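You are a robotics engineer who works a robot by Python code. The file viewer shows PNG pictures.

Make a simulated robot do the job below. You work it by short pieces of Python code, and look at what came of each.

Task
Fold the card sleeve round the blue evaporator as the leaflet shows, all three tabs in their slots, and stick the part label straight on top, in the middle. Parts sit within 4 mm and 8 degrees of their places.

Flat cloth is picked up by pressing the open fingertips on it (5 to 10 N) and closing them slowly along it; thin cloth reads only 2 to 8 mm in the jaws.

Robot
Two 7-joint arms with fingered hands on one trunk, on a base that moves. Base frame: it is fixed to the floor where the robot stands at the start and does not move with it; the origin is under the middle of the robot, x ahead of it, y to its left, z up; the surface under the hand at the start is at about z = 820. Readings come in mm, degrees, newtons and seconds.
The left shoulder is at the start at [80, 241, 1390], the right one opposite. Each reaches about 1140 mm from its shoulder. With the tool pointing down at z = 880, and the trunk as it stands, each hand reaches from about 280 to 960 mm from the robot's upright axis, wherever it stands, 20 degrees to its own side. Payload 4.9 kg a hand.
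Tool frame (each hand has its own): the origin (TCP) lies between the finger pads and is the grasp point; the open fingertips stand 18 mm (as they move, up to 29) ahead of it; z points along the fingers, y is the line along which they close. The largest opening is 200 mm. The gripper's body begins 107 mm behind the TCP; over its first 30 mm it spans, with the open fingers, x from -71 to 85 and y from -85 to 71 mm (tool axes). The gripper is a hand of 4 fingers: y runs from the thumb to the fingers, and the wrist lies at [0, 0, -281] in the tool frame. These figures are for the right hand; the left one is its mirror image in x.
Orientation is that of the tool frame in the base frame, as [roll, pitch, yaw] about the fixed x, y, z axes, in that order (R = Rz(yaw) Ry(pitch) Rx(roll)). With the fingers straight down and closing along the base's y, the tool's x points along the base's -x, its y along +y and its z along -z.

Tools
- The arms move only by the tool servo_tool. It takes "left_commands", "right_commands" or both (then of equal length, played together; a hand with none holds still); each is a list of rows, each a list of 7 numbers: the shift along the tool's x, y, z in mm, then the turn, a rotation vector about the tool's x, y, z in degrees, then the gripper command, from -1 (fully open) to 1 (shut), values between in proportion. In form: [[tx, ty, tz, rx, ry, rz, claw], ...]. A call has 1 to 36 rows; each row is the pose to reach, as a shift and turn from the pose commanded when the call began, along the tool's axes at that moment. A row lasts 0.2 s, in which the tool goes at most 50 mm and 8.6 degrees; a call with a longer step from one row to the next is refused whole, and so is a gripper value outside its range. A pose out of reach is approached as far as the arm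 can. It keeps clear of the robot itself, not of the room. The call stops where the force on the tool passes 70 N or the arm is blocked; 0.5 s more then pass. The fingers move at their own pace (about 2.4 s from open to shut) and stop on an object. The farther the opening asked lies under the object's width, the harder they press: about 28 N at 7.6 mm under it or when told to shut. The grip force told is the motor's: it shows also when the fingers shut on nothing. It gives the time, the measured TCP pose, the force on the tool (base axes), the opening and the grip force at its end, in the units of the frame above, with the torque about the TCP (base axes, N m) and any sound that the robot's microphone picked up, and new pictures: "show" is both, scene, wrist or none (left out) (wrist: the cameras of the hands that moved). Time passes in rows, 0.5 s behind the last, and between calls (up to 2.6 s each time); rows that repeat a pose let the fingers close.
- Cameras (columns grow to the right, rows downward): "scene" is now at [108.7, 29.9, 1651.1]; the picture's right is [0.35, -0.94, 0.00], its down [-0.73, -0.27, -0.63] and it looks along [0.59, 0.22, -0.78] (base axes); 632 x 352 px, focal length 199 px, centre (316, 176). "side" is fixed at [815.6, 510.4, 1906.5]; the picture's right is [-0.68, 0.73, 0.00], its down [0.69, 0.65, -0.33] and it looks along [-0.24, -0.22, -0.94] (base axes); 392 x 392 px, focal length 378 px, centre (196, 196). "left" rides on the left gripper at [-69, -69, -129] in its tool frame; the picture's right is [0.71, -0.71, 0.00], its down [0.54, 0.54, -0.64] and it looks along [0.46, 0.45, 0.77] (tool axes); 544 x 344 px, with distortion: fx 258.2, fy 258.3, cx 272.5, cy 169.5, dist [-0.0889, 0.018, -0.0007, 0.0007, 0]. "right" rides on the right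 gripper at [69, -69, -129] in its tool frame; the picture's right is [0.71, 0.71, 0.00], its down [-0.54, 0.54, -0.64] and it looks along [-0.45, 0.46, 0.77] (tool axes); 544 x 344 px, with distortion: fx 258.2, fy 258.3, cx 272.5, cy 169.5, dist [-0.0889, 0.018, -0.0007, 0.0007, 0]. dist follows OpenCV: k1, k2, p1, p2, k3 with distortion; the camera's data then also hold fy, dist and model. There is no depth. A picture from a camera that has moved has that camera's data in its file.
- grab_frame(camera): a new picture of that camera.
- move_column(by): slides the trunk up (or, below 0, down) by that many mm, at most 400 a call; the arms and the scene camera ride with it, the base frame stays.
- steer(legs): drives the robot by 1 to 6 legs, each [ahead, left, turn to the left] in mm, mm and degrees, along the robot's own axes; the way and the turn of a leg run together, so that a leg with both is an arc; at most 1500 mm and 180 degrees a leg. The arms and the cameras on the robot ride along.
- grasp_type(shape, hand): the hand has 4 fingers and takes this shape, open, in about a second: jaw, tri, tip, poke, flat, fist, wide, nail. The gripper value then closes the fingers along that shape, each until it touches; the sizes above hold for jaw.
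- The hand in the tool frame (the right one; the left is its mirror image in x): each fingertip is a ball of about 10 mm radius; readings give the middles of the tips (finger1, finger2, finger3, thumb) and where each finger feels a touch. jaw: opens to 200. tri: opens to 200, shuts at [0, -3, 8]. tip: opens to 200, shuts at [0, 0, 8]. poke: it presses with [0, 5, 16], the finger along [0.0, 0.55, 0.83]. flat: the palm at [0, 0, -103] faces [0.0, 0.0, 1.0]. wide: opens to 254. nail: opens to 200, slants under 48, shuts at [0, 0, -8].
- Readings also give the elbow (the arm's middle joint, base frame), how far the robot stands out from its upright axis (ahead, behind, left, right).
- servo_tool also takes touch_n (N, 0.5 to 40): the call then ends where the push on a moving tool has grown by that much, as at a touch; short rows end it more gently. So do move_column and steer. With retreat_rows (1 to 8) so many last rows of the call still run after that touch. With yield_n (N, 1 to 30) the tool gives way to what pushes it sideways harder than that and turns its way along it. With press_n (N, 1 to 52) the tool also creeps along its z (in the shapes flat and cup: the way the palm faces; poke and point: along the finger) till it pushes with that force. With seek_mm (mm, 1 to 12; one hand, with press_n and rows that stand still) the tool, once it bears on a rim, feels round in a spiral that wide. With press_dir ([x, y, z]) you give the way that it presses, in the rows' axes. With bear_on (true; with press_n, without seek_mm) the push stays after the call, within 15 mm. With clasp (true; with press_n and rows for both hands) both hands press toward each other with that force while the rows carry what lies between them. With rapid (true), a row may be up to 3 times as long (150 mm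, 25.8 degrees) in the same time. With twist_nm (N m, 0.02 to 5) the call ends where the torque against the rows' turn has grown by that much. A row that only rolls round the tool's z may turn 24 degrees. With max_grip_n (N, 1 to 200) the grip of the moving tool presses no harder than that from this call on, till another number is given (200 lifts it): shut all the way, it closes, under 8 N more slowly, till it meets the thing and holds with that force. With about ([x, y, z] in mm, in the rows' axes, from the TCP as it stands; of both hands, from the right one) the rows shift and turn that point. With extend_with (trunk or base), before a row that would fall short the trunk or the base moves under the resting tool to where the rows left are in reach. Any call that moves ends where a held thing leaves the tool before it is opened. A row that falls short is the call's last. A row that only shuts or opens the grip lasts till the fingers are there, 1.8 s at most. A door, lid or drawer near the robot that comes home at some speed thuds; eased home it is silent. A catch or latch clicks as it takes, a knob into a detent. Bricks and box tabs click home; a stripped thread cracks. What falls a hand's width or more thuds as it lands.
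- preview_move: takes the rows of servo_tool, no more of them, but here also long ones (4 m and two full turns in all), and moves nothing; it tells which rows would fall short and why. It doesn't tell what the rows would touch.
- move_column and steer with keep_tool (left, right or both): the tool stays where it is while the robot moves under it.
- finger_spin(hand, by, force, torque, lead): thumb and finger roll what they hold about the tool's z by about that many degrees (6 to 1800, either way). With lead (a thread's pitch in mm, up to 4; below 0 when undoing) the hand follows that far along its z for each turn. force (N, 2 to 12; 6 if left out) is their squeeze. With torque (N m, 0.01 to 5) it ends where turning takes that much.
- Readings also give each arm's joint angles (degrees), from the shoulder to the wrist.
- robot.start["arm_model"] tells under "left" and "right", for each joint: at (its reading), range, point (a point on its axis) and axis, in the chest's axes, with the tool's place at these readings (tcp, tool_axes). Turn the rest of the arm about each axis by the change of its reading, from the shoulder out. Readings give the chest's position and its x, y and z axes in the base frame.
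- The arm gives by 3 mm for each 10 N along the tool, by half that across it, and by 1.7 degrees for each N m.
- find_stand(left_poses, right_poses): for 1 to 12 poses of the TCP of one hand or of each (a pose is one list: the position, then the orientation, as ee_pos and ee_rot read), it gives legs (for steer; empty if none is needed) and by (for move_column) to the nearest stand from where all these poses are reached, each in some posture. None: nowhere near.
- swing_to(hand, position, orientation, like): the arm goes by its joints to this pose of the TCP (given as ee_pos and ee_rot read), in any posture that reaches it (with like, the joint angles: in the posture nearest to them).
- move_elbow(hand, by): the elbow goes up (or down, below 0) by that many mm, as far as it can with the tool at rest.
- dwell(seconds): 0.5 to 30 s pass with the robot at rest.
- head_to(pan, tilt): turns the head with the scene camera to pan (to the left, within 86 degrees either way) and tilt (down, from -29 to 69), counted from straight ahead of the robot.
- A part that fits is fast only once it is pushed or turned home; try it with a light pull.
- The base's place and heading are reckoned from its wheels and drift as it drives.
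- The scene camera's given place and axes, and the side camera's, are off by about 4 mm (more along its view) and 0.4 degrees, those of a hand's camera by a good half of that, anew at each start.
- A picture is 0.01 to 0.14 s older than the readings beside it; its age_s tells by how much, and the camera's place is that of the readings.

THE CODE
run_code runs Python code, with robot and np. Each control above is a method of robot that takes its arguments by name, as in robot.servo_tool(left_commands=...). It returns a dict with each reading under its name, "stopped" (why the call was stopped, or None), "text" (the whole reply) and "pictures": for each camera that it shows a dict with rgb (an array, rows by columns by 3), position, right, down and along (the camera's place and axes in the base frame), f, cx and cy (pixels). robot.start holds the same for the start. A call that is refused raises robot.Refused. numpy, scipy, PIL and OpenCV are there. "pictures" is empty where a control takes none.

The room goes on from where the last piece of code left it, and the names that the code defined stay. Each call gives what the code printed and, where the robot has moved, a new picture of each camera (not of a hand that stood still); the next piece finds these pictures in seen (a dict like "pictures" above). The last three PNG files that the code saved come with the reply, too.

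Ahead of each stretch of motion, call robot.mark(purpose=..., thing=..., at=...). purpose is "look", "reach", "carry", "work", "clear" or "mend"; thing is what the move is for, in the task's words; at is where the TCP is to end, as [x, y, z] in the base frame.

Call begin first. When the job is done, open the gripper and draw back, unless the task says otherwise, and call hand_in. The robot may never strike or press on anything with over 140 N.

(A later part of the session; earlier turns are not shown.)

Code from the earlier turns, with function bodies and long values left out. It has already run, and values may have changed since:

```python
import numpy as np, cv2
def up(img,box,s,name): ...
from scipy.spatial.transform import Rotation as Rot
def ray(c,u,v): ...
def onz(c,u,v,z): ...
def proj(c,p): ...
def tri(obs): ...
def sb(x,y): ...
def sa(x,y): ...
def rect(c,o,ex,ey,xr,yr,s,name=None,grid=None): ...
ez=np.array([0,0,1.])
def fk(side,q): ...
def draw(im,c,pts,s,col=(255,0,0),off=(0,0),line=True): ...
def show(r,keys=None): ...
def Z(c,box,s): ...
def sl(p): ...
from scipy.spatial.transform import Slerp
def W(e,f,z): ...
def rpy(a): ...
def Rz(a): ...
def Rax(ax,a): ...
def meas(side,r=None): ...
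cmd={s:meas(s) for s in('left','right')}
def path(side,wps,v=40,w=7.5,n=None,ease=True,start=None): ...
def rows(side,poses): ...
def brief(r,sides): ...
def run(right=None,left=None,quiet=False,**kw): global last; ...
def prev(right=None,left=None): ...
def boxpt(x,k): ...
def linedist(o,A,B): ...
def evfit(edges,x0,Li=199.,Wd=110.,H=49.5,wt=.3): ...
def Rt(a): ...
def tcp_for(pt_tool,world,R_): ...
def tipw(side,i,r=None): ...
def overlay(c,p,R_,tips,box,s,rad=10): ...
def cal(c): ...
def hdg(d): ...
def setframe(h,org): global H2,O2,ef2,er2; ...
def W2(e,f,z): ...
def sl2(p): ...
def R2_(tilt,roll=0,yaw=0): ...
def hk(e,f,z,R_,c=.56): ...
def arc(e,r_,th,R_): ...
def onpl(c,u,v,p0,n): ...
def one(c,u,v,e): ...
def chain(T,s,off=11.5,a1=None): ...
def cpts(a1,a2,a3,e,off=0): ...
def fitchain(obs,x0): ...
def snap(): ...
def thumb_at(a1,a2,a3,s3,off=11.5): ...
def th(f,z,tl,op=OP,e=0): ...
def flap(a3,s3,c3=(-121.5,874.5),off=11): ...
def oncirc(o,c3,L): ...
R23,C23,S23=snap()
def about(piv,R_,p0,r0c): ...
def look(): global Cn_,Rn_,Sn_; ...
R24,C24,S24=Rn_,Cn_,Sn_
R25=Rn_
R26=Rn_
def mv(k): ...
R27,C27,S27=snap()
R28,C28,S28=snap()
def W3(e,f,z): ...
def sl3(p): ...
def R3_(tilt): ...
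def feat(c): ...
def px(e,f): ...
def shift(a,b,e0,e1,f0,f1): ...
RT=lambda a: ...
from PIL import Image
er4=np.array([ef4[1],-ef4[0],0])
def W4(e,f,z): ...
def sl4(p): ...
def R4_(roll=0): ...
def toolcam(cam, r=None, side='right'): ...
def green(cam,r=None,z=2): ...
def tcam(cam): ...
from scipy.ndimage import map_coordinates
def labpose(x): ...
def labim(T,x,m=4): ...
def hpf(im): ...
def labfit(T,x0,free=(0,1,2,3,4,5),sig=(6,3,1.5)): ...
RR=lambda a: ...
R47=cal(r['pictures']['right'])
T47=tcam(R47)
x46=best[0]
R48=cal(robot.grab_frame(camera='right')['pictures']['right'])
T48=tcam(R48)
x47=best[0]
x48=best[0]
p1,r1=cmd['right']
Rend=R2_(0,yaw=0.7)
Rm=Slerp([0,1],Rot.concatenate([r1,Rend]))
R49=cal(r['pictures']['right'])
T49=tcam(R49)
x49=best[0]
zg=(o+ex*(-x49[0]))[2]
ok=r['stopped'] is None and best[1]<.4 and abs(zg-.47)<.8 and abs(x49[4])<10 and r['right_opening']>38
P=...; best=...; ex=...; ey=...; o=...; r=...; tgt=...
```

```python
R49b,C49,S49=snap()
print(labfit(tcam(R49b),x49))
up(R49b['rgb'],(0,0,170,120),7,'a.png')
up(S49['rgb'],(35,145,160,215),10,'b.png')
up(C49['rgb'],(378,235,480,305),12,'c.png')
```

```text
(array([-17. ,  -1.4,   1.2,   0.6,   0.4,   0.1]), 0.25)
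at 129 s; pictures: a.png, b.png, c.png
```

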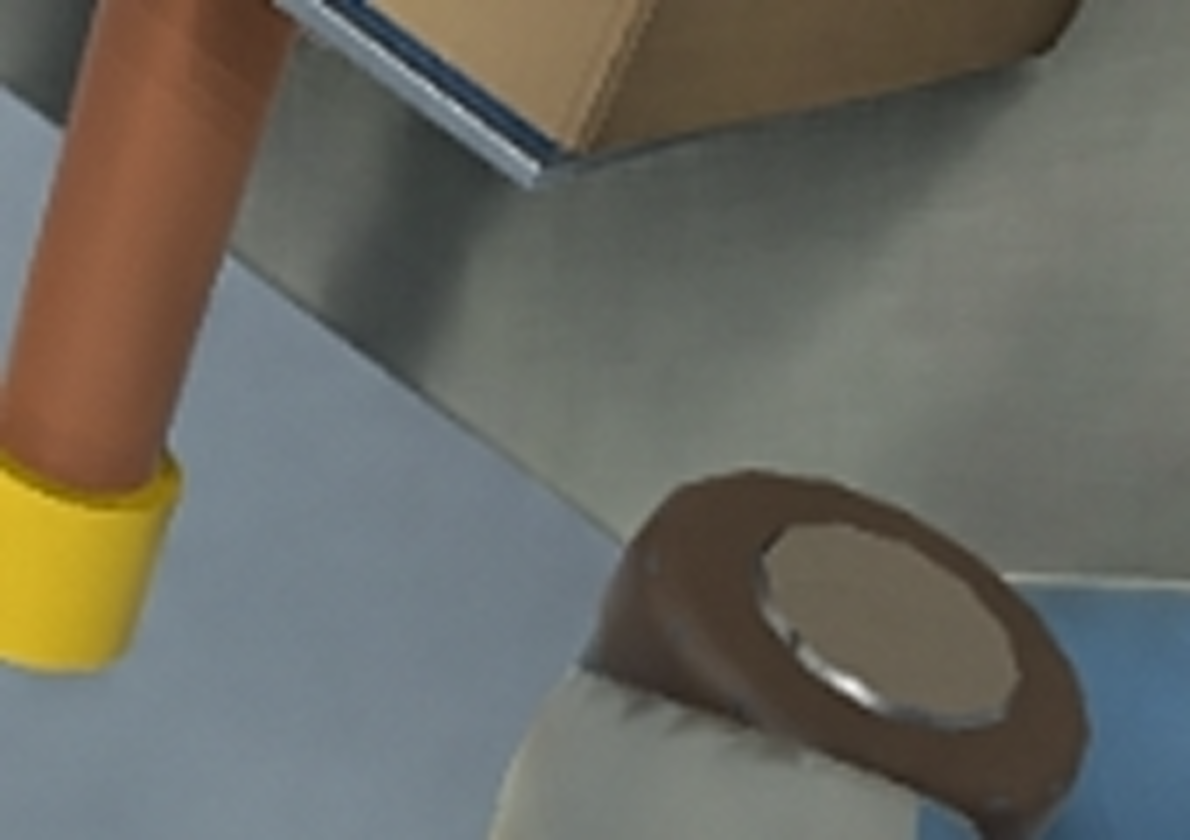

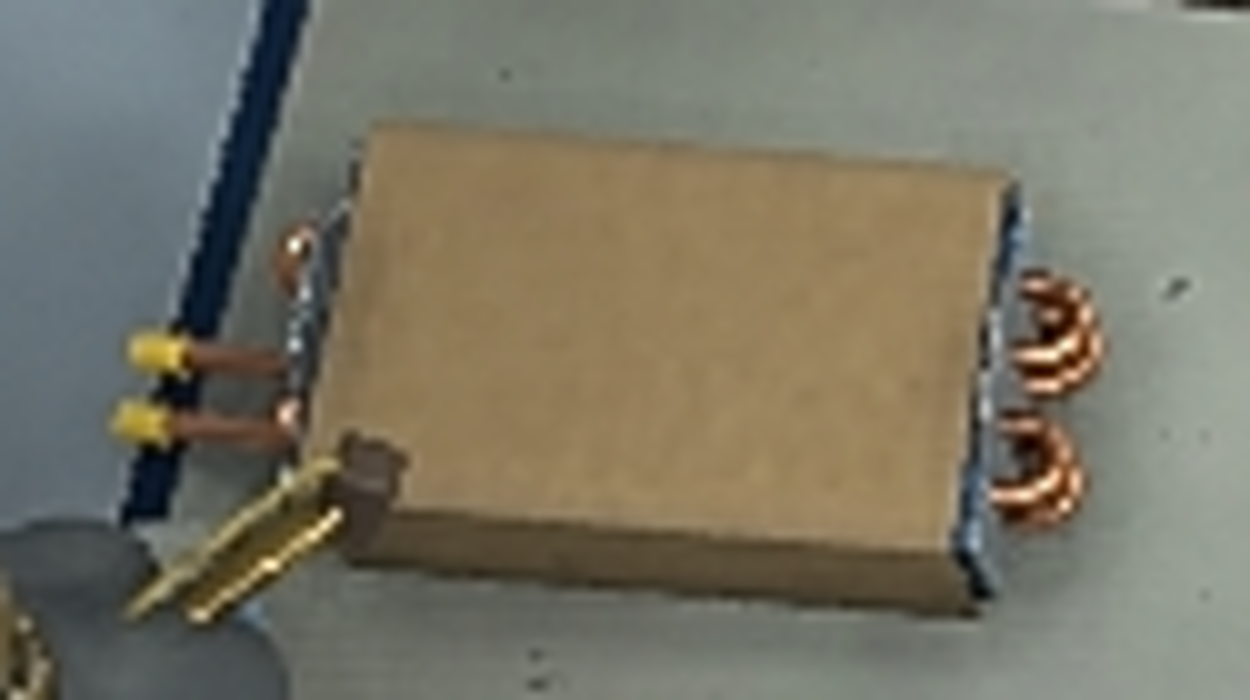

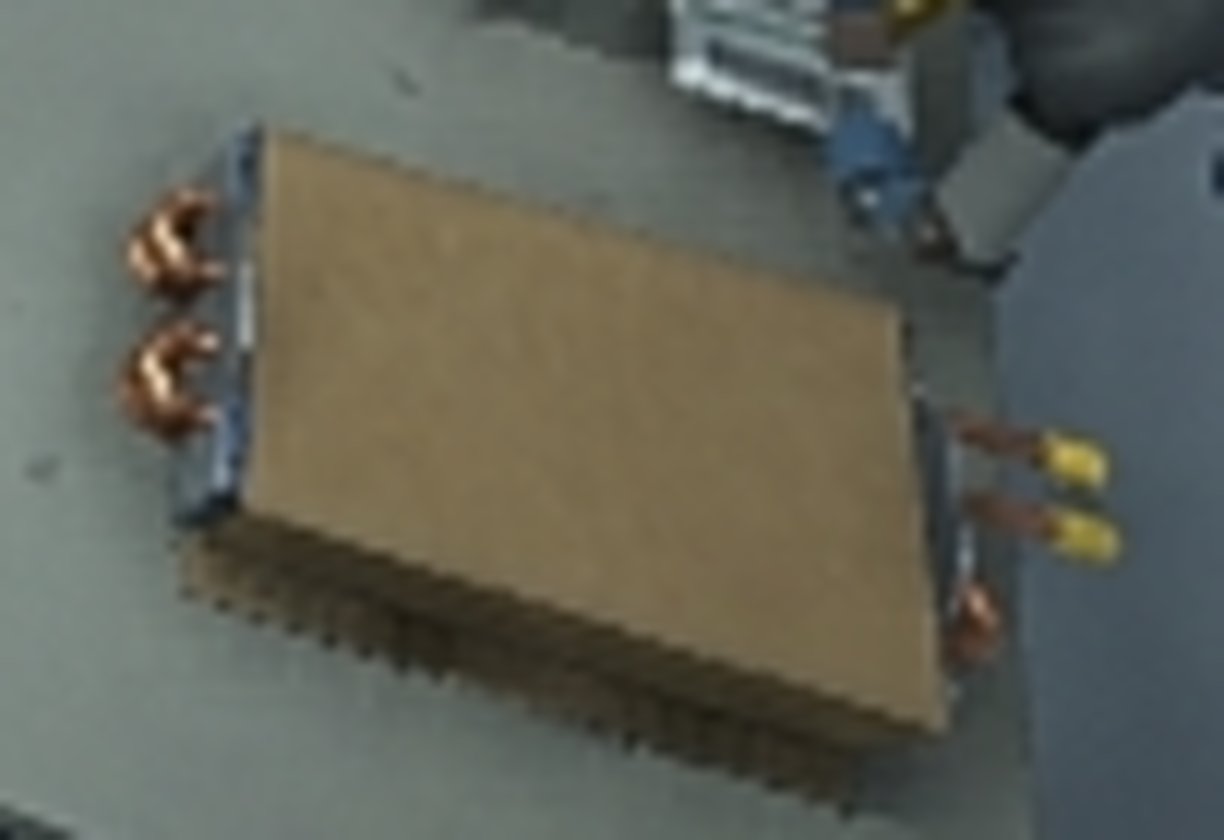

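```python
sp=lambda x,y:(S49,35+x/10-.5,145+y/10-.5)
cp=lambda x,y:(C49,378+x/12-.5,235+y/12-.5)
for nm,a,b in (('cap front',(158,355),(1085,535)),('cap back',(142,422),(1075,462)),('FR',(375,125),(945,728)),('FL',(1015,175),(240,510)),('BL',(950,555),(265,130)),('bendL front',(1092,340),(150,375)),('bendR',(293,255),(978,615))):
    p,er_=tri([sp(*a),cp(*b)]);print(nm,sl2(p),er_)
wp=lambda x,y,z:sl2(onz(R49b,x/7-.5,y/7-.5,z))
print('BR top',wp(575,152,877.5),wp(575,152,875),'BR bottom',wp(1052,48,819.3),'back bottom',wp(1082,0,819.3),'back top edge',wp(650,0,877.5),'right top edge',wp(362,0,877.5))
for z in (872,877.5,885): print('plate corner',z,wp(535,188,z),wp(275,0,z))
for z in (850,860): print('stub axis',z,wp(85,470,z),wp(190,0,z),wp(50,665,z))
print(sl2(R49b['position']))
```

```text
cap front [147.8  14.  858.3] [0.2, 0.2]
cap back [148.   35.4 858.2] [0.3, 0.3]
FR [ 92.  -58.8 875.8] [0.3, 0.3]
FL [-100.6  -61.1  876.7] [0.9, 0.9]
BL [-99.   58.2 875.1] [1.4, 1.4]
bendL front [-124.1  -21.3  850.7] [2.8, 2.8]
bendR [112.8 -20.2 861.8] [0.2, 0.2]
BR top [ 97.3  62.4 877.5] [ 98.6  61.4 875. ] BR bottom [ 98.5  64.1 819.3] back bottom [ 94.3  64.1 819.3] back top edge [ 88.9  62.6 877.5] right top edge [ 97.6  52.6 877.5]
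plate corner 872 [103.3  59.3 872. ] [103.5  46.6 872. ]
plate corner 877.5 [100.1  61.5 877.5] [100.3  49.5 877.5]
plate corner 885 [ 95.7  64.5 885. ] [ 96.   53.5 885. ]
stub axis 850 [154.7  32.5 850. ] [119.7  31.  850. ] [172.4  33.6 850. ]
stub axis 860 [145.7  38.  860. ] [113.6  36.7 860. ] [161.9  39.  860. ]
[ 47.1  98.  969. ]
at 129 s; pictures: none, as the robot has not moved
```

```python
Rend=Rax(ef2,4)*R2_(0,yaw=0.6)
tgt=W2(18.5,4.5,888.5)
robot.mark(purpose='carry',thing='part label',at=[float(x) for x in tgt])
print(sl2(cmd['right'][0]))
Rm=Slerp([0,1],Rot.concatenate([cmd['right'][1],Rend]))
P=path('right',[(W2(75,150,866),Rm(.5),None),(W2(32,110,897),Rend,None),(W2(18.5,50,898),Rend,None),(tgt,Rend,None)],v=24)
r=run(right=P,show='wrist')
R50=cal(r['pictures']['right']);T50=tcam(R50);best=labfit(T50,x49);x50=best[0];print(best)
o,ex,ey=labpose(x50);print('z at grip line',(o+ex*(-x50[0]))[2],sl2(meas('right')[0]))
rect(R50,W2(0,0,877.5),er2,ef2,(-130,130),(-90,90),5,'a.png',grid=10);
Image.fromarray(R50['rgb']).resize((1088,688),Image.LANCZOS).save('r.png')
```

```text
[112.  163.6 837.4]
t 132.1 stopped: None
right pos [723.9   5.5 886.4] sl [ 11.1  90.6 886.4] rot [-179.9, -3.7, 128.1] F(r,f,z) [-0.3 -0.1  0.1] M [0.03, -0.01, 0.0] open 38.6 grip 4.0
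   tips [[130.1, 0.3, -0.5], [0.3, 26.3, -8.0], [-126.5, -0.2, 1.2], [-0.4, -30.6, -7.6]] q [81.0, 69.4, -115.4, 132.2, 60.1, -83.4, 53.2] elbow [709.2, -424.3, 1216.4]
   | right_touch: [-, [-0.3, 22.6, 0.5], -, [0.3, -26.6, 1.4]]
   | right joints allow a turn about the tool's z of: [140.0, -250.0]
(array([-17. ,  -1.5,   1.2,   0.6,   0.4,   0.1]), 0.25)
z at grip line 1.3072176776006885 [ 20.1   4.2 886.4]
at 132 s; pictures: scene, right, side, a.png, r.png
```

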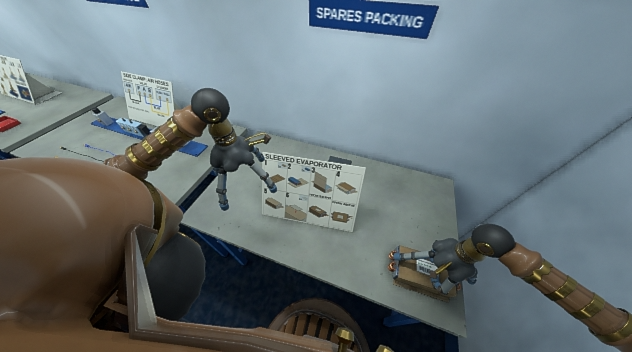

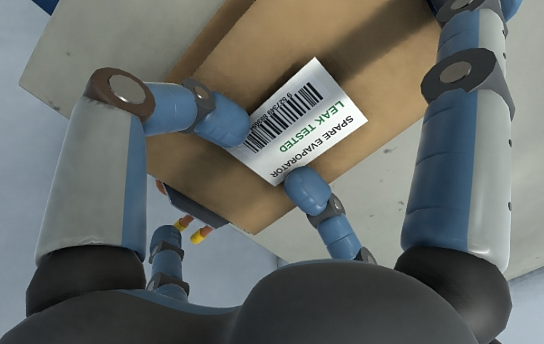

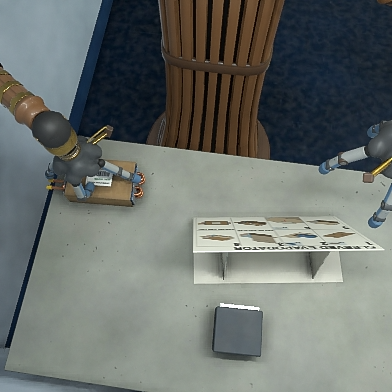

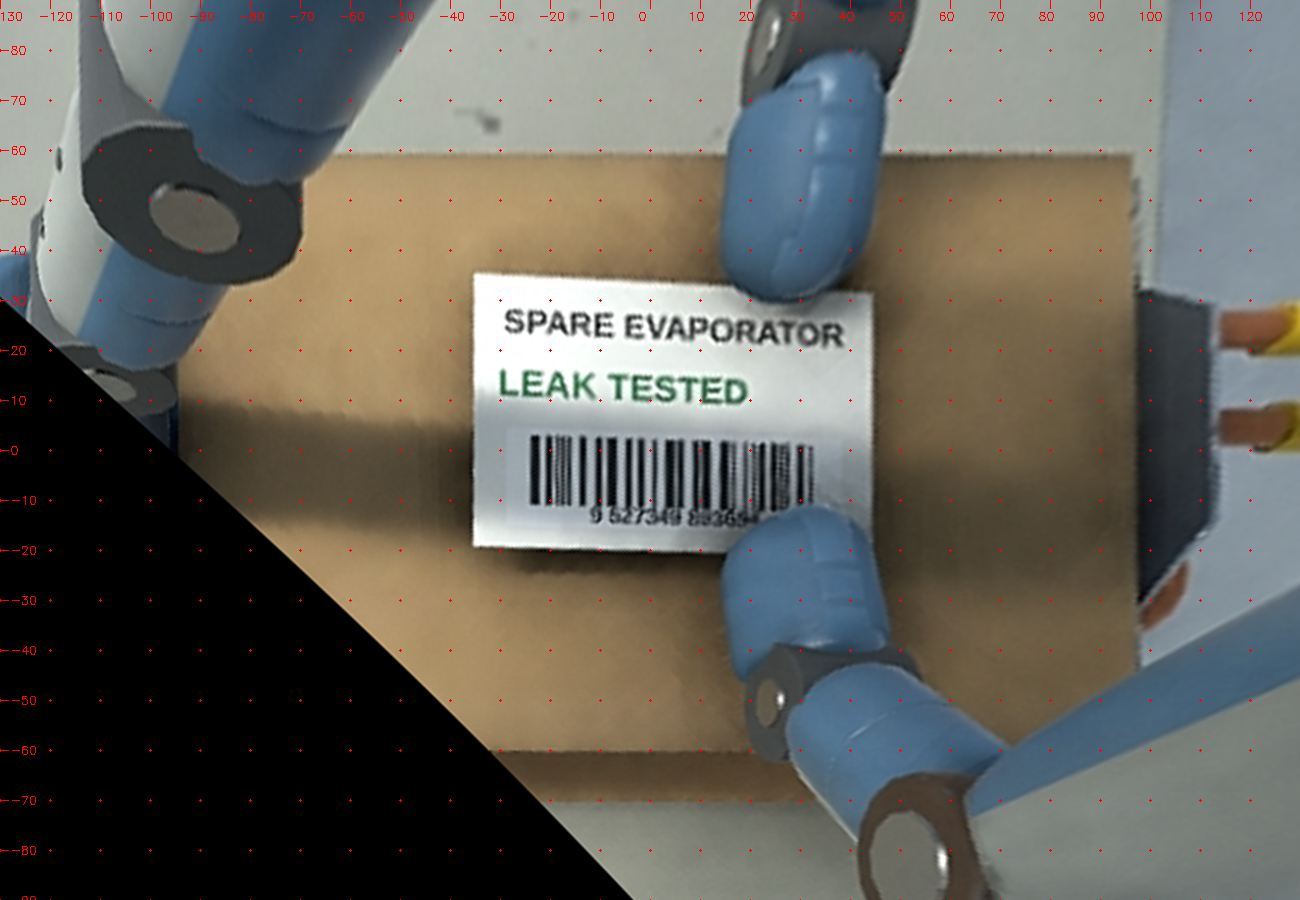

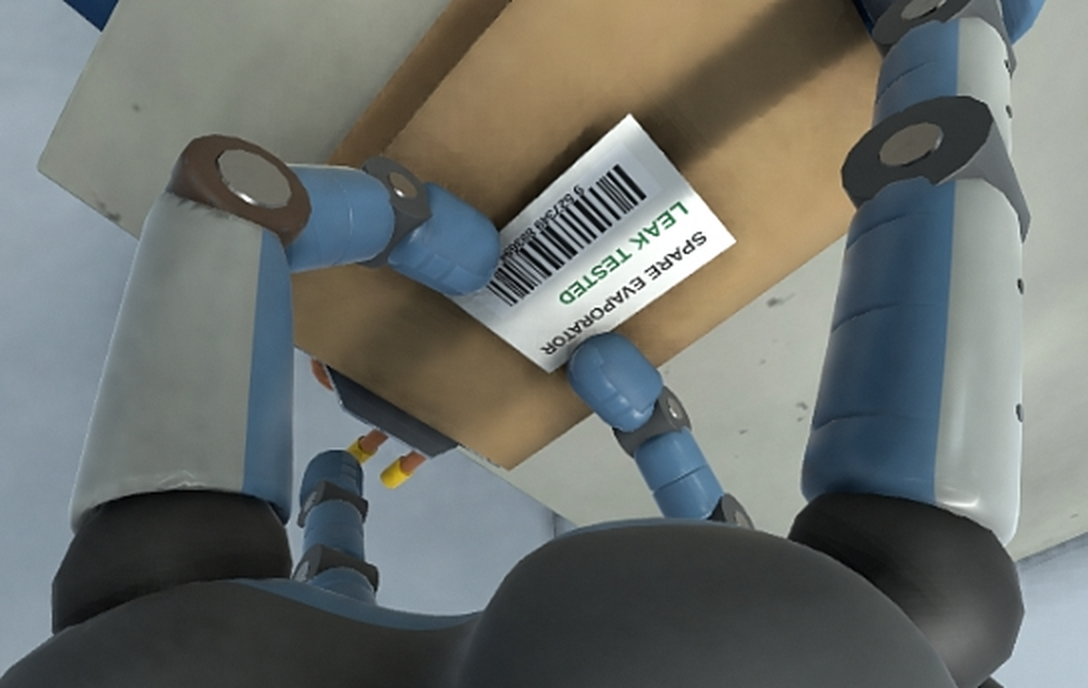

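```python
def t2w(Rc,T,p):
    B=np.array([T['right'],T['down'],T['along']]);Wm=np.array([Rc['right'],Rc['down'],Rc['along']])
    return np.array(Rc['position'])+Wm.T@(B@(np.array(p)-T['position']))
def labw(Rc,x):
    T=tcam(Rc);o,ex,ey=labpose(x)
    return [sl2(t2w(Rc,T,o+a*38*ex+b*25*ey)) for a,b in((0,0),(-1,-1),(1,-1),(1,1),(-1,1))]
print(labw(R50,x50))
def edge(Rc,z,axis,pos,rng,w=6,sign=None):
    # sub-pixel edge across 'axis' (0:e,1:f) near pos, sampled over rng along the other
    out=[]
    for t in rng:
        s=np.arange(pos-w,pos+w,.1);acc=0
        for dt in np.linspace(-2,2,9):
            pts=np.array([W2(a,t+dt,z) if axis==0 else W2(t+dt,a,z) for a in s]);uv=proj(Rc,pts)
            acc=acc+np.stack([map_coordinates(Rc['rgb'][...,k].astype(float),[uv[:,1],uv[:,0]],order=1,mode='nearest') for k in range(3)],1)
        from scipy.ndimage import gaussian_filter1d
        d=np.linalg.norm(gaussian_filter1d(acc,4,axis=0,order=1),axis=1);out.append((t,round(float(s[d.argmax()]),1)))
    return out
for z in (876.5,877.5):
    print(z,'back',edge(R50,z,1,59,(-55,-30,0,55,85)));print('front',edge(R50,z,1,-60,(-25,-10,5,15),w=4))
    print('left',edge(R50,z,0,-94,(4,9,14),w=3));print('right',edge(R50,z,0,97,(-40,-20,0,20,40,54),w=3))
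print(sl2(R50['position']),sl2(cmd['right'][0]))
```

```text
[array([  2.3,   1.8, 887.7]), array([-35.6, -23.1, 890.6]), array([ 40.2, -23.2, 885. ]), array([ 40.2,  26.8, 884.8]), array([-35.6,  26.9, 890.4])]
876.5 back [(-55, 60.3), (-30, 60.2), (0, 60.2), (55, 60.1), (85, 60.2)]
front [(-25, -60.0), (-10, -60.1), (5, -60.2), (15, -60.2)]
left [(4, -94.8), (9, -94.8), (14, -94.9)]
right [(-40, 99.0), (-20, 98.2), (0, 98.0), (20, 98.0), (40, 99.0), (54, 98.9)]
877.5 back [(-55, 59.4), (-30, 59.4), (0, 59.4), (55, 59.2), (85, 59.3)]
front [(-25, -60.1), (-10, -60.2), (5, -60.2), (15, -60.2)]
left [(4, -94.4), (9, -94.4), (14, -94.6)]
right [(-40, 98.1), (-20, 97.2), (0, 97.1), (20, 97.0), (40, 98.1), (54, 97.9)]
[ -38.6  -64.1 1023. ] [ 18.5   4.5 888.5]
at 132 s; pictures: none, as the robot has not moved
```

```python
p1,r1=cmd['right']
pc=p1-0.6*er2-2.2*ef2
robot.mark(purpose='carry',thing='part label',at=[float(x) for x in pc-8.5*ez])
P=[(p1*.3+pc*.7-2*ez,r1,.68)]+[(pc-d*ez,r1,.68) for d in (4.5,6.5,7.7,8.6,9.3)]
r=run(right=P,touch_n=1.5,show='wrist')
R51=cal(r['pictures']['right']);T51=tcam(R51);best=labfit(T51,x50);x51=best[0];print(best)
print(labw(R51,x51),sl2(meas('right')[0]))
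z=877.5
print(z,'back',edge(R51,z,1,59,(-55,-30,0,55,85)));print('front',edge(R51,z,1,-60,(-25,-10,5,15),w=4))
print('left',edge(R51,z,0,-94,(9,14),w=3));print('right',edge(R51,z,0,97,(-40,-20,0,20,40,54),w=3))
rect(R51,W2(0,0,877.5),er2,ef2,(-130,130),(-90,90),5,'a.png',grid=10);
```

```text
t 133.7 stopped: stopped in row 6 (right hand): the force on the tool changed by as much as was asked; the commanded pose now lies on the row's line, as far along as the tool got
right pos [718.9   4.5 880.3] sl [  8.3  86.4 880.3] rot [-179.7, -4.1, 128.0] F(r,f,z) [-0.3 -0.2 -0.6] M [0.01, 0.0, -0.04] open 38.6 grip 4.2
   tips [[131.6, -0.5, -1.3], [0.3, 26.3, -8.0], [-126.5, -0.2, 1.2], [-0.4, -30.6, -7.6]] q [81.3, 69.0, -116.2, 131.9, 59.6, -83.0, 52.9] elbow [703.8, -424.1, 1210.7]
   | right_touch: [[120.6, 0.0, 0.4], [0.1, 22.6, 0.9], -, [-0.7, -26.9, 0.3]]
   | right joints allow a turn about the tool's z of: [140.0, -250.0]
   | stopped in row 6 (right hand): the force on the tool changed by as much as was asked; the commanded pose now lies on the row's line, as far along as the tool got
(array([-17. ,  -1.4,   1.2,   0.6,   0.3,   0.1]), 0.25)
[array([  0.5,  -1. , 879.4]), array([-37.4, -25.8, 882.5]), array([ 38.4, -26.1, 876.7]), array([ 38.5,  23.9, 876.3]), array([-37.3,  24.2, 882.1])] [ 17.8  -0.3 880.3]
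877.5 back [(-55, 57.4), (-30, 57.5), (0, 57.4), (55, 57.3), (85, 57.3)]
front [(-25, -60.3), (-10, -60.5), (5, -60.5), (15, -60.5)]
left [(9, -94.8), (14, -92.2)]
right [(-40, 95.5), (-20, 94.9), (0, 94.8), (20, 94.8), (40, 95.6), (54, 94.6)]
at 134 s; pictures: scene, right, side, a.png
```

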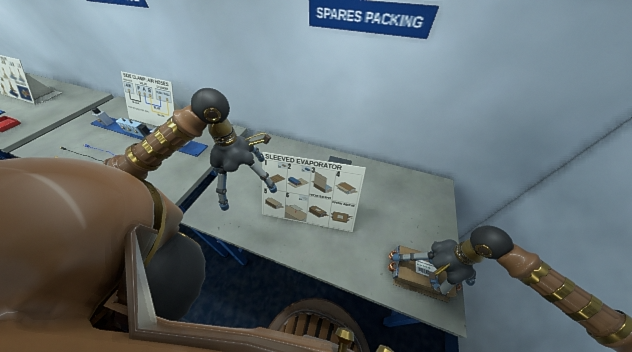

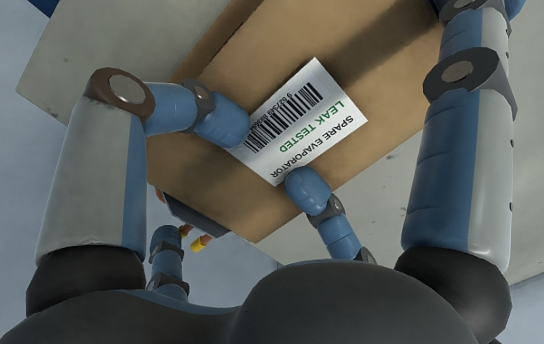

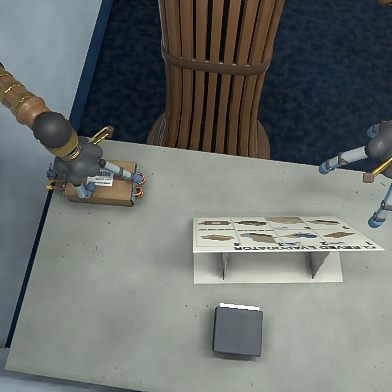

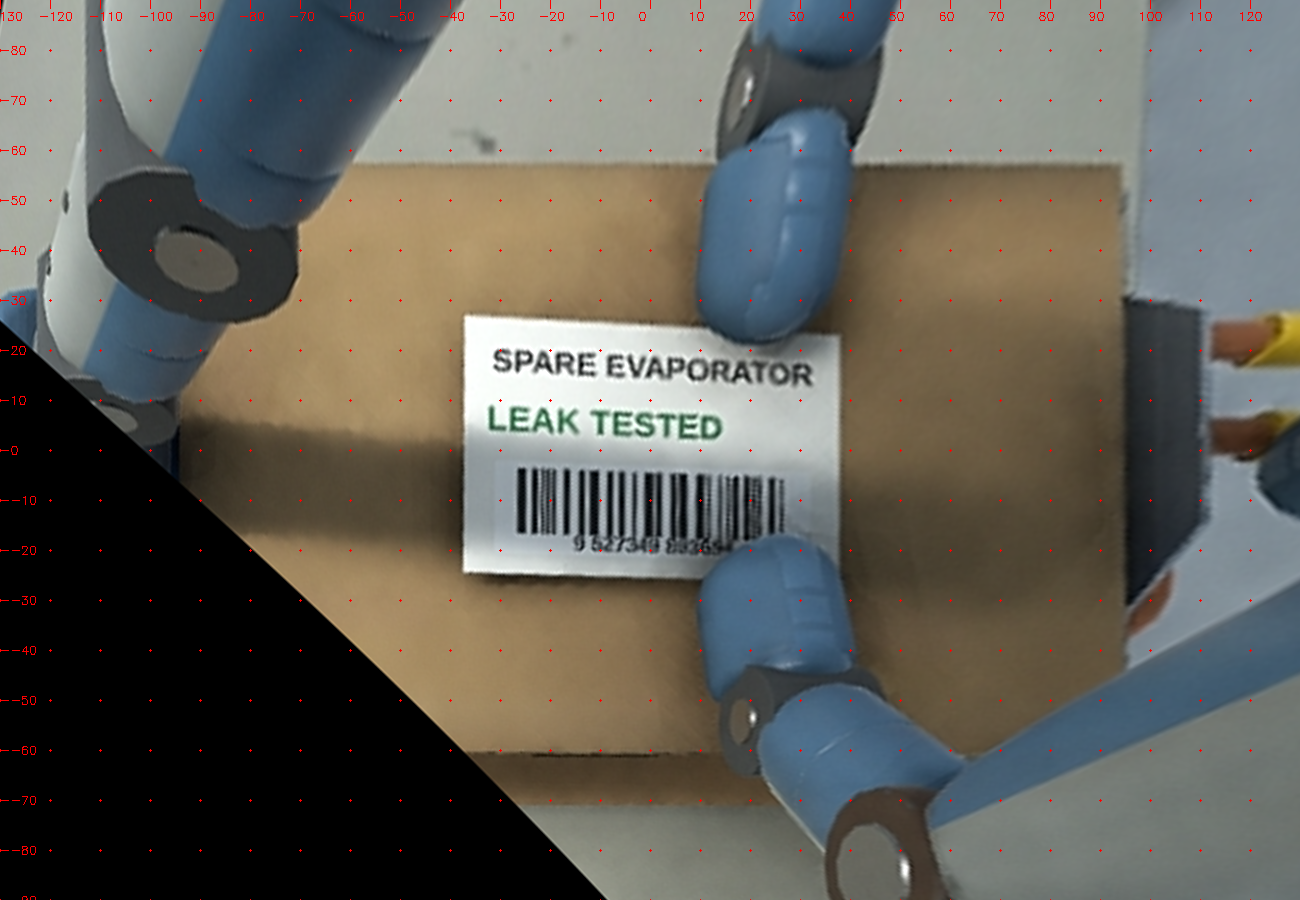

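```python
p1,r1=cmd['right']
robot.mark(purpose='carry',thing='part label',at=[float(x) for x in p1-1.5*ez])
r=run(right=[(p1-1.5*ez,r1,.68)],show='wrist')
R52=cal(r['pictures']['right']);print(labfit(tcam(R52),x51))
p1,r1=cmd['right']
robot.mark(purpose='clear',thing='part label',at=[float(x) for x in p1])
r=run(right=[(p1,r1,.5)],max_grip_n=10,show='wrist')
R53=cal(r['pictures']['right'])
best=min((labfit(tcam(R53),x51+np.array([0,0,dz,0,t,0])) for dz,t in((0,0),(2,-4))),key=lambda a:a[1]);x53=best[0];print(best)
L=labw(R53,x53);print(L,sl2(meas('right')[0]))
z=float(L[0][2])-.3
print(z,'back',edge(R53,z,1,59,(-55,-30,0,55,85)));print('front',edge(R53,z,1,-60,(-25,-10,5,15),w=4))
print('left',edge(R53,z,0,-94,(4,9,14),w=3));print('right',edge(R53,z,0,97,(-40,-20,0,20,40,54),w=3))
rect(R53,W2(0,0,z),er2,ef2,(-130,130),(-90,90),5,'a.png',grid=10);
```

```text
t 134.2 stopped: None
right pos [720.6   6.1 879.6] sl [  8.4  88.7 879.6] rot [-179.8, -3.7, 128.0] F(r,f,z) [-0.2 -0.4  2.6] M [0.13, 0.09, 0.05] open 38.8 grip 4.3
   tips [[131.7, 0.6, -1.4], [0.3, 26.3, -8.0], [-126.5, -0.2, 1.2], [-0.4, -30.6, -7.6]] q [81.0, 68.9, -116.3, 131.8, 59.3, -83.2, 53.2] elbow [704.8, -418.3, 1212.6]
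   | right_touch: [[120.3, 0.4, -1.4], [-0.6, 23.3, 1.0], -, [1.2, -26.9, 0.0]]
   | right joints allow a turn about the tool's z of: [140.0, -250.0]
   | heard: click, click, click
(array([-16.9,  -1.4,   1.2,   0.8,   0.1,   0.3]), 0.25)
t 135.5 stopped: None
right pos [722.5   5.7 880.2] sl [ 10.   89.8 880.2] rot [-179.9, -3.6, 128.0] F(r,f,z) [ 0.2 -0.8  5. ] M [0.01, 0.01, 0.0] open 49.0 grip 0.1
   tips [[143.0, 0.3, -10.7], [0.1, 35.4, -6.9], [-138.7, 0.1, -7.0], [0.2, -35.8, -6.3]] q [80.8, 69.0, -116.2, 131.9, 59.2, -83.4, 53.4] elbow [707.4, -421.5, 1213.2]
   | left_mean force: [0.01, -0.07, 0.29]
   | right_mean force: [0.17, 0.06, 3.6]
   | right_touch: [-, [-5.8, 29.4, 3.4], -, [-6.4, -28.3, 3.0]]
   | right joints allow a turn about the tool's z of: [140.0, -250.0]
(array([-19.5,  -5.3,   4.1,  -6.3,  -3. ,   1.6]), 0.25)
[array([ -1.7,  -2.9, 878.1]), array([-36.5, -32.2, 879. ]), array([ 39. , -23.2, 878.4]), array([ 33.1,  26.4, 877.1]), array([-42.4,  17.5, 877.7])] [ 19.1   3.2 880.2]
877.7580091354715 back [(-55, 61.2), (-30, 61.1), (0, 60.9), (55, 60.8), (85, 60.7)]
front [(-25, -57.7), (-10, -57.8), (5, -57.8), (15, -60.0)]
left [(4, -93.8), (9, -93.9), (14, -93.8)]
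right [(-40, 97.2), (-20, 96.2), (0, 96.2), (20, 96.3), (40, 98.8), (54, 95.9)]
at 136 s; pictures: scene, right, side, a.png
```

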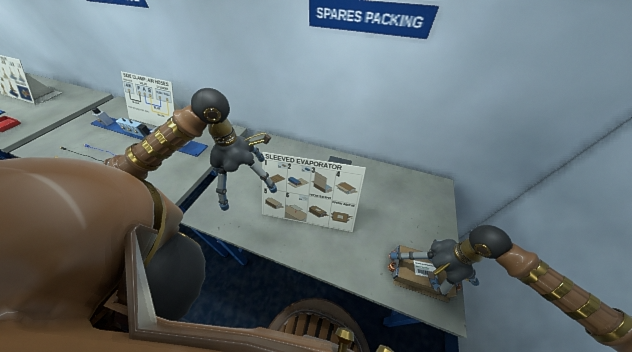

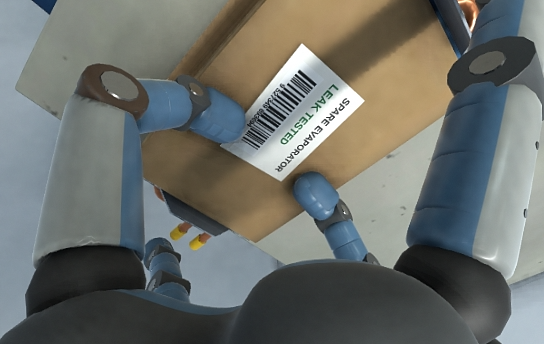

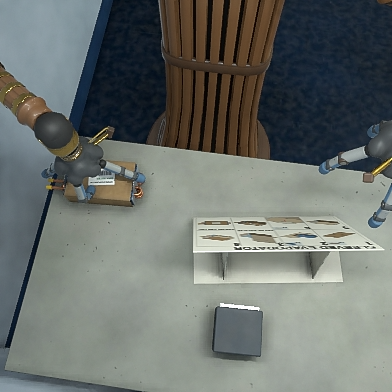

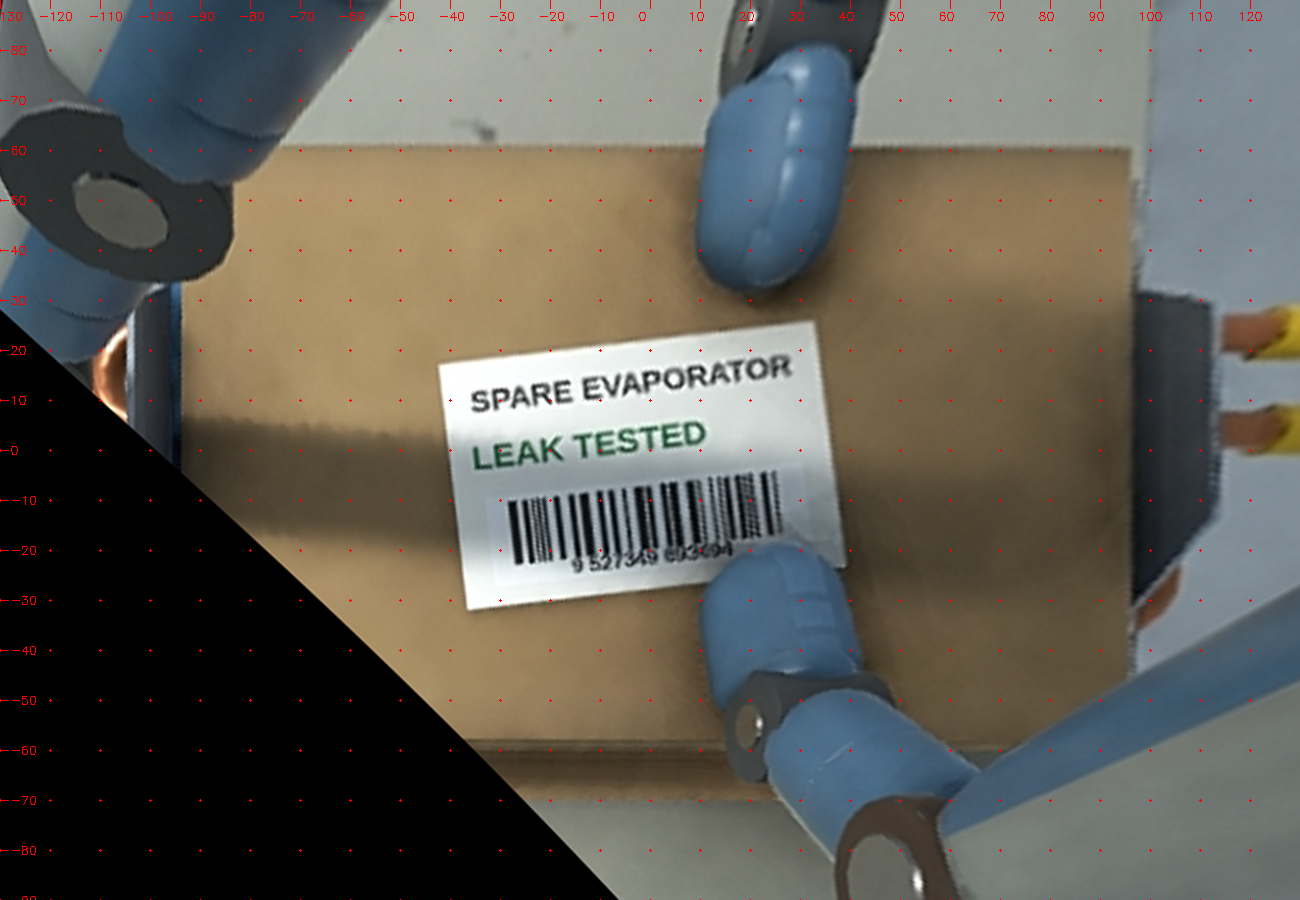

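```python
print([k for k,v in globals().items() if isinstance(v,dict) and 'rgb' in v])
R53b,C53,S53=snap()
print(labfit(tcam(R53b),x53))
up(C53['rgb'],(255,145,375,240),11,'a.png')
a=rect(C53,W2(0,-60,0),er2,ez,(-120,120),(800,890),5)
b=rect(C49,W2(0,-60,0),er2,ez,(-120,120),(800,890),5)
Image.fromarray(np.vstack([a,b])).save('b.png')
Image.fromarray(np.hstack([cv2.resize(k['rgb'][0:110,130:290],None,fx=3,fy=3,interpolation=cv2.INTER_CUBIC) for k in (R50,R51)]+[]).astype(np.uint8)).save('t1.png')
Image.fromarray(np.vstack([np.hstack([cv2.resize(k['rgb'][0:110,130:290],None,fx=4,fy=4,interpolation=cv2.INTER_CUBIC) for k in kk]) for kk in ((R50,R51),(R52,R53b))])).save('c.png')
import os;os.remove('t1.png')
```

```text
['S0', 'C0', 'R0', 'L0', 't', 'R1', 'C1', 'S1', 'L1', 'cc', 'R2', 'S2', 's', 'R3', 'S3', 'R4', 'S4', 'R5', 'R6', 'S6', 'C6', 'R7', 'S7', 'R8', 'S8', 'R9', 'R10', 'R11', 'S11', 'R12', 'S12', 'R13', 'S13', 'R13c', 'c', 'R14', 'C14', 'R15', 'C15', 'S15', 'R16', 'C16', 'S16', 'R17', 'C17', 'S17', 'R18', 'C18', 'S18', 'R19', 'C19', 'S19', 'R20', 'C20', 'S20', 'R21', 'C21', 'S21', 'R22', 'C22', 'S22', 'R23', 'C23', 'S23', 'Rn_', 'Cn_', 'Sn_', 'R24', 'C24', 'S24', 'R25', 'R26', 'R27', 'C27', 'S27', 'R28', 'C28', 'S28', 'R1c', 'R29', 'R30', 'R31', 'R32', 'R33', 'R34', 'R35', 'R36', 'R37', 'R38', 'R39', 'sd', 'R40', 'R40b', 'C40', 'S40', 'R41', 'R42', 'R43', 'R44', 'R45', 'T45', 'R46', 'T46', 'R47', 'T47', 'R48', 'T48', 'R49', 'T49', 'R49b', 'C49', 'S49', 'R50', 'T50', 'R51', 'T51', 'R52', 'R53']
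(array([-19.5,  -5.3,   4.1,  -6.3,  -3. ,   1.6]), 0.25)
at 136 s; pictures: a.png, b.png, c.png
```

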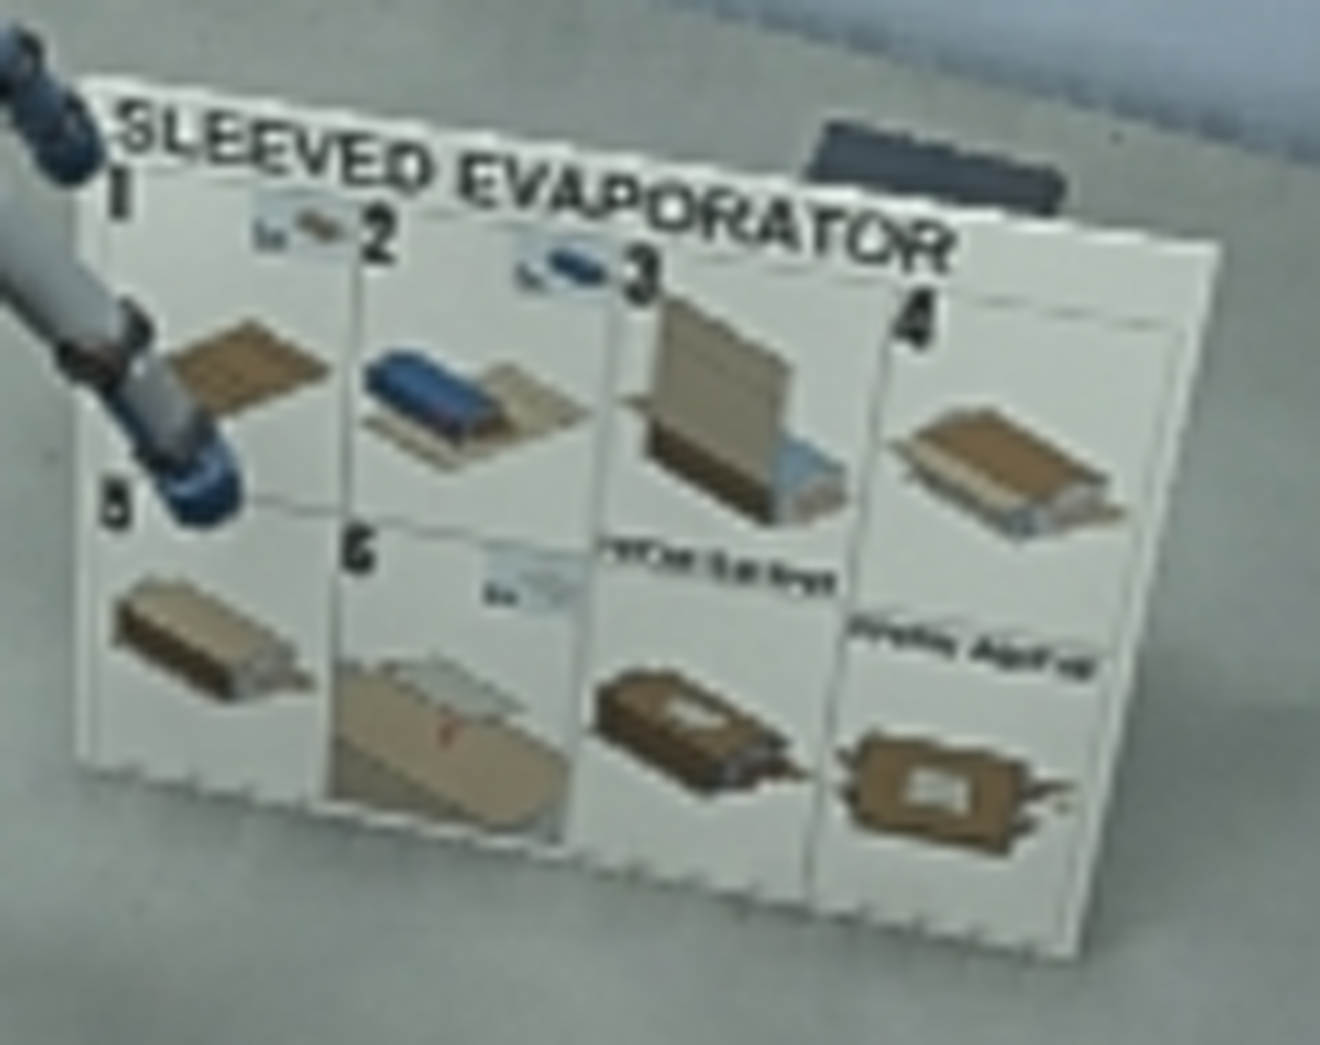

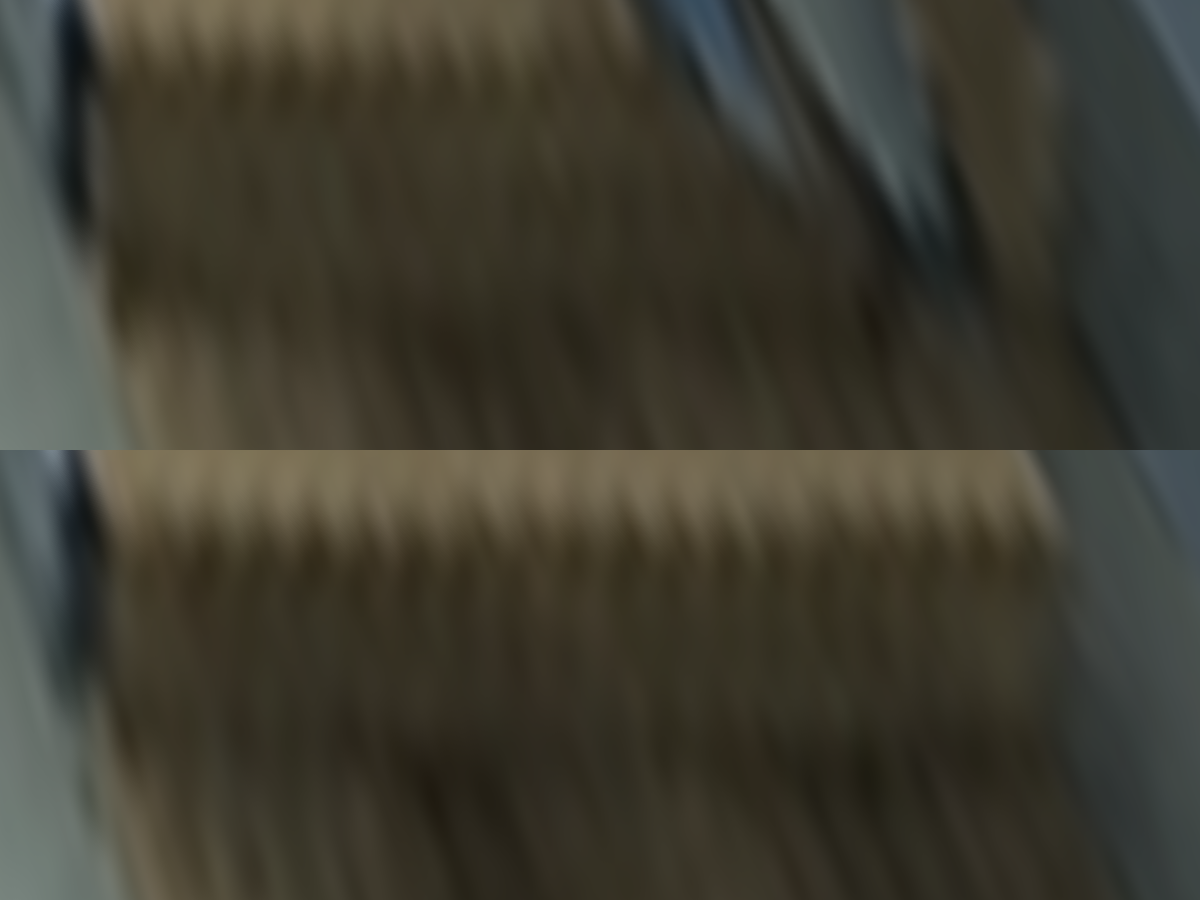

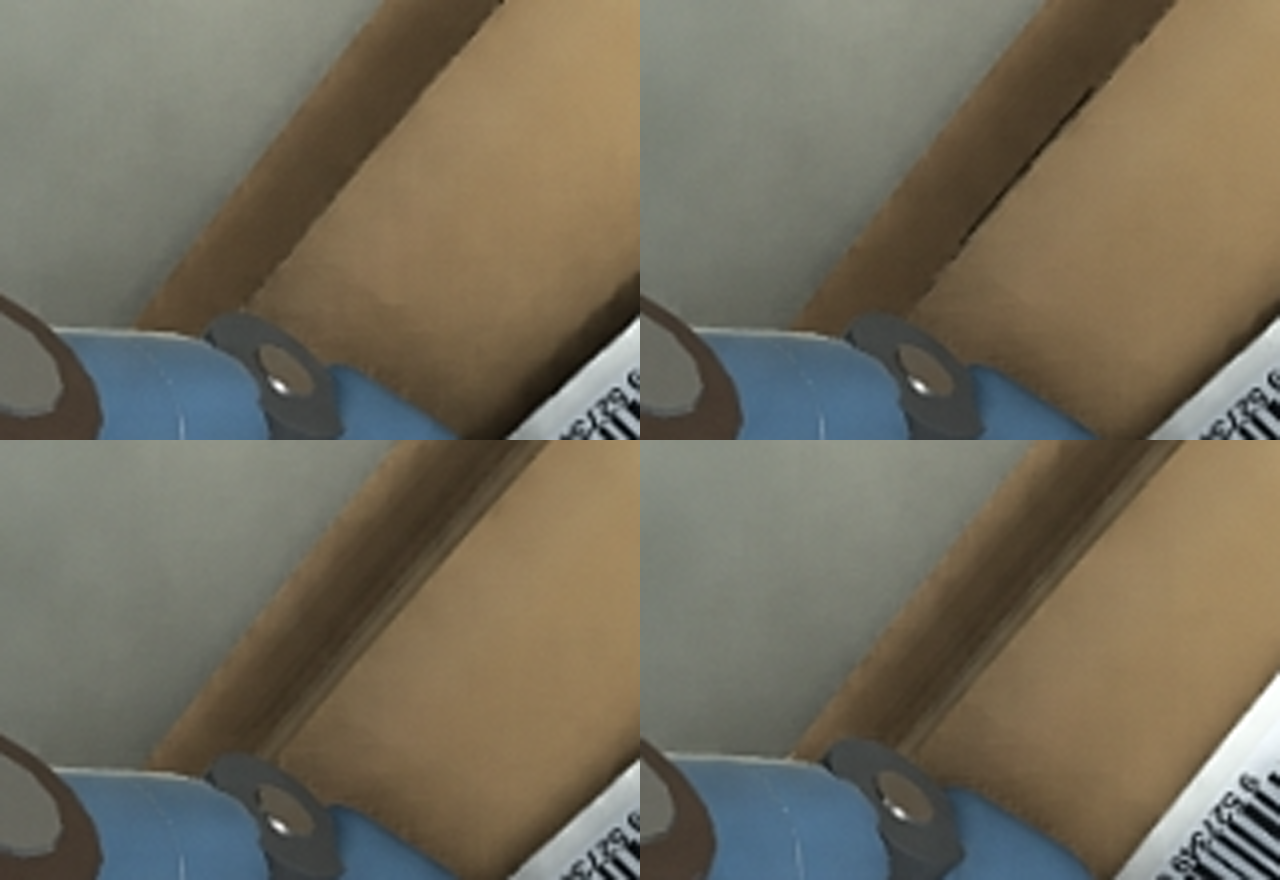

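```python
ims=[R23,R24,R25,R26,R27,R28]
Image.fromarray(np.vstack([np.hstack([k['rgb'] for k in ims[i:i+2]]) for i in (0,2,4)])).save('a.png')
out=[]
for k in (R50,R51,R52,R53b):
    out.append(rect(k,W2(0,0,820.5),er2,ef2,(-70,90),(-90,-45),7,grid=10))
Image.fromarray(np.vstack(out)).save('b.png')
out=[]
for k in (C49,C53):
    out.append(cv2.resize(k['rgb'][240:305,380:470],None,fx=11,fy=11,interpolation=cv2.INTER_CUBIC))
Image.fromarray(np.vstack(out)).save('c.png')
for k in (R50,R51,R52,R53b): print(sl2(k['position']))
```

```text
[ -38.6  -64.1 1023. ]
[ -40.   -66.5 1015. ]
[ -40.   -65.4 1015.4]
[ -41.   -65.2 1015.7]
at 136 s; pictures: a.png, b.png, c.png
```

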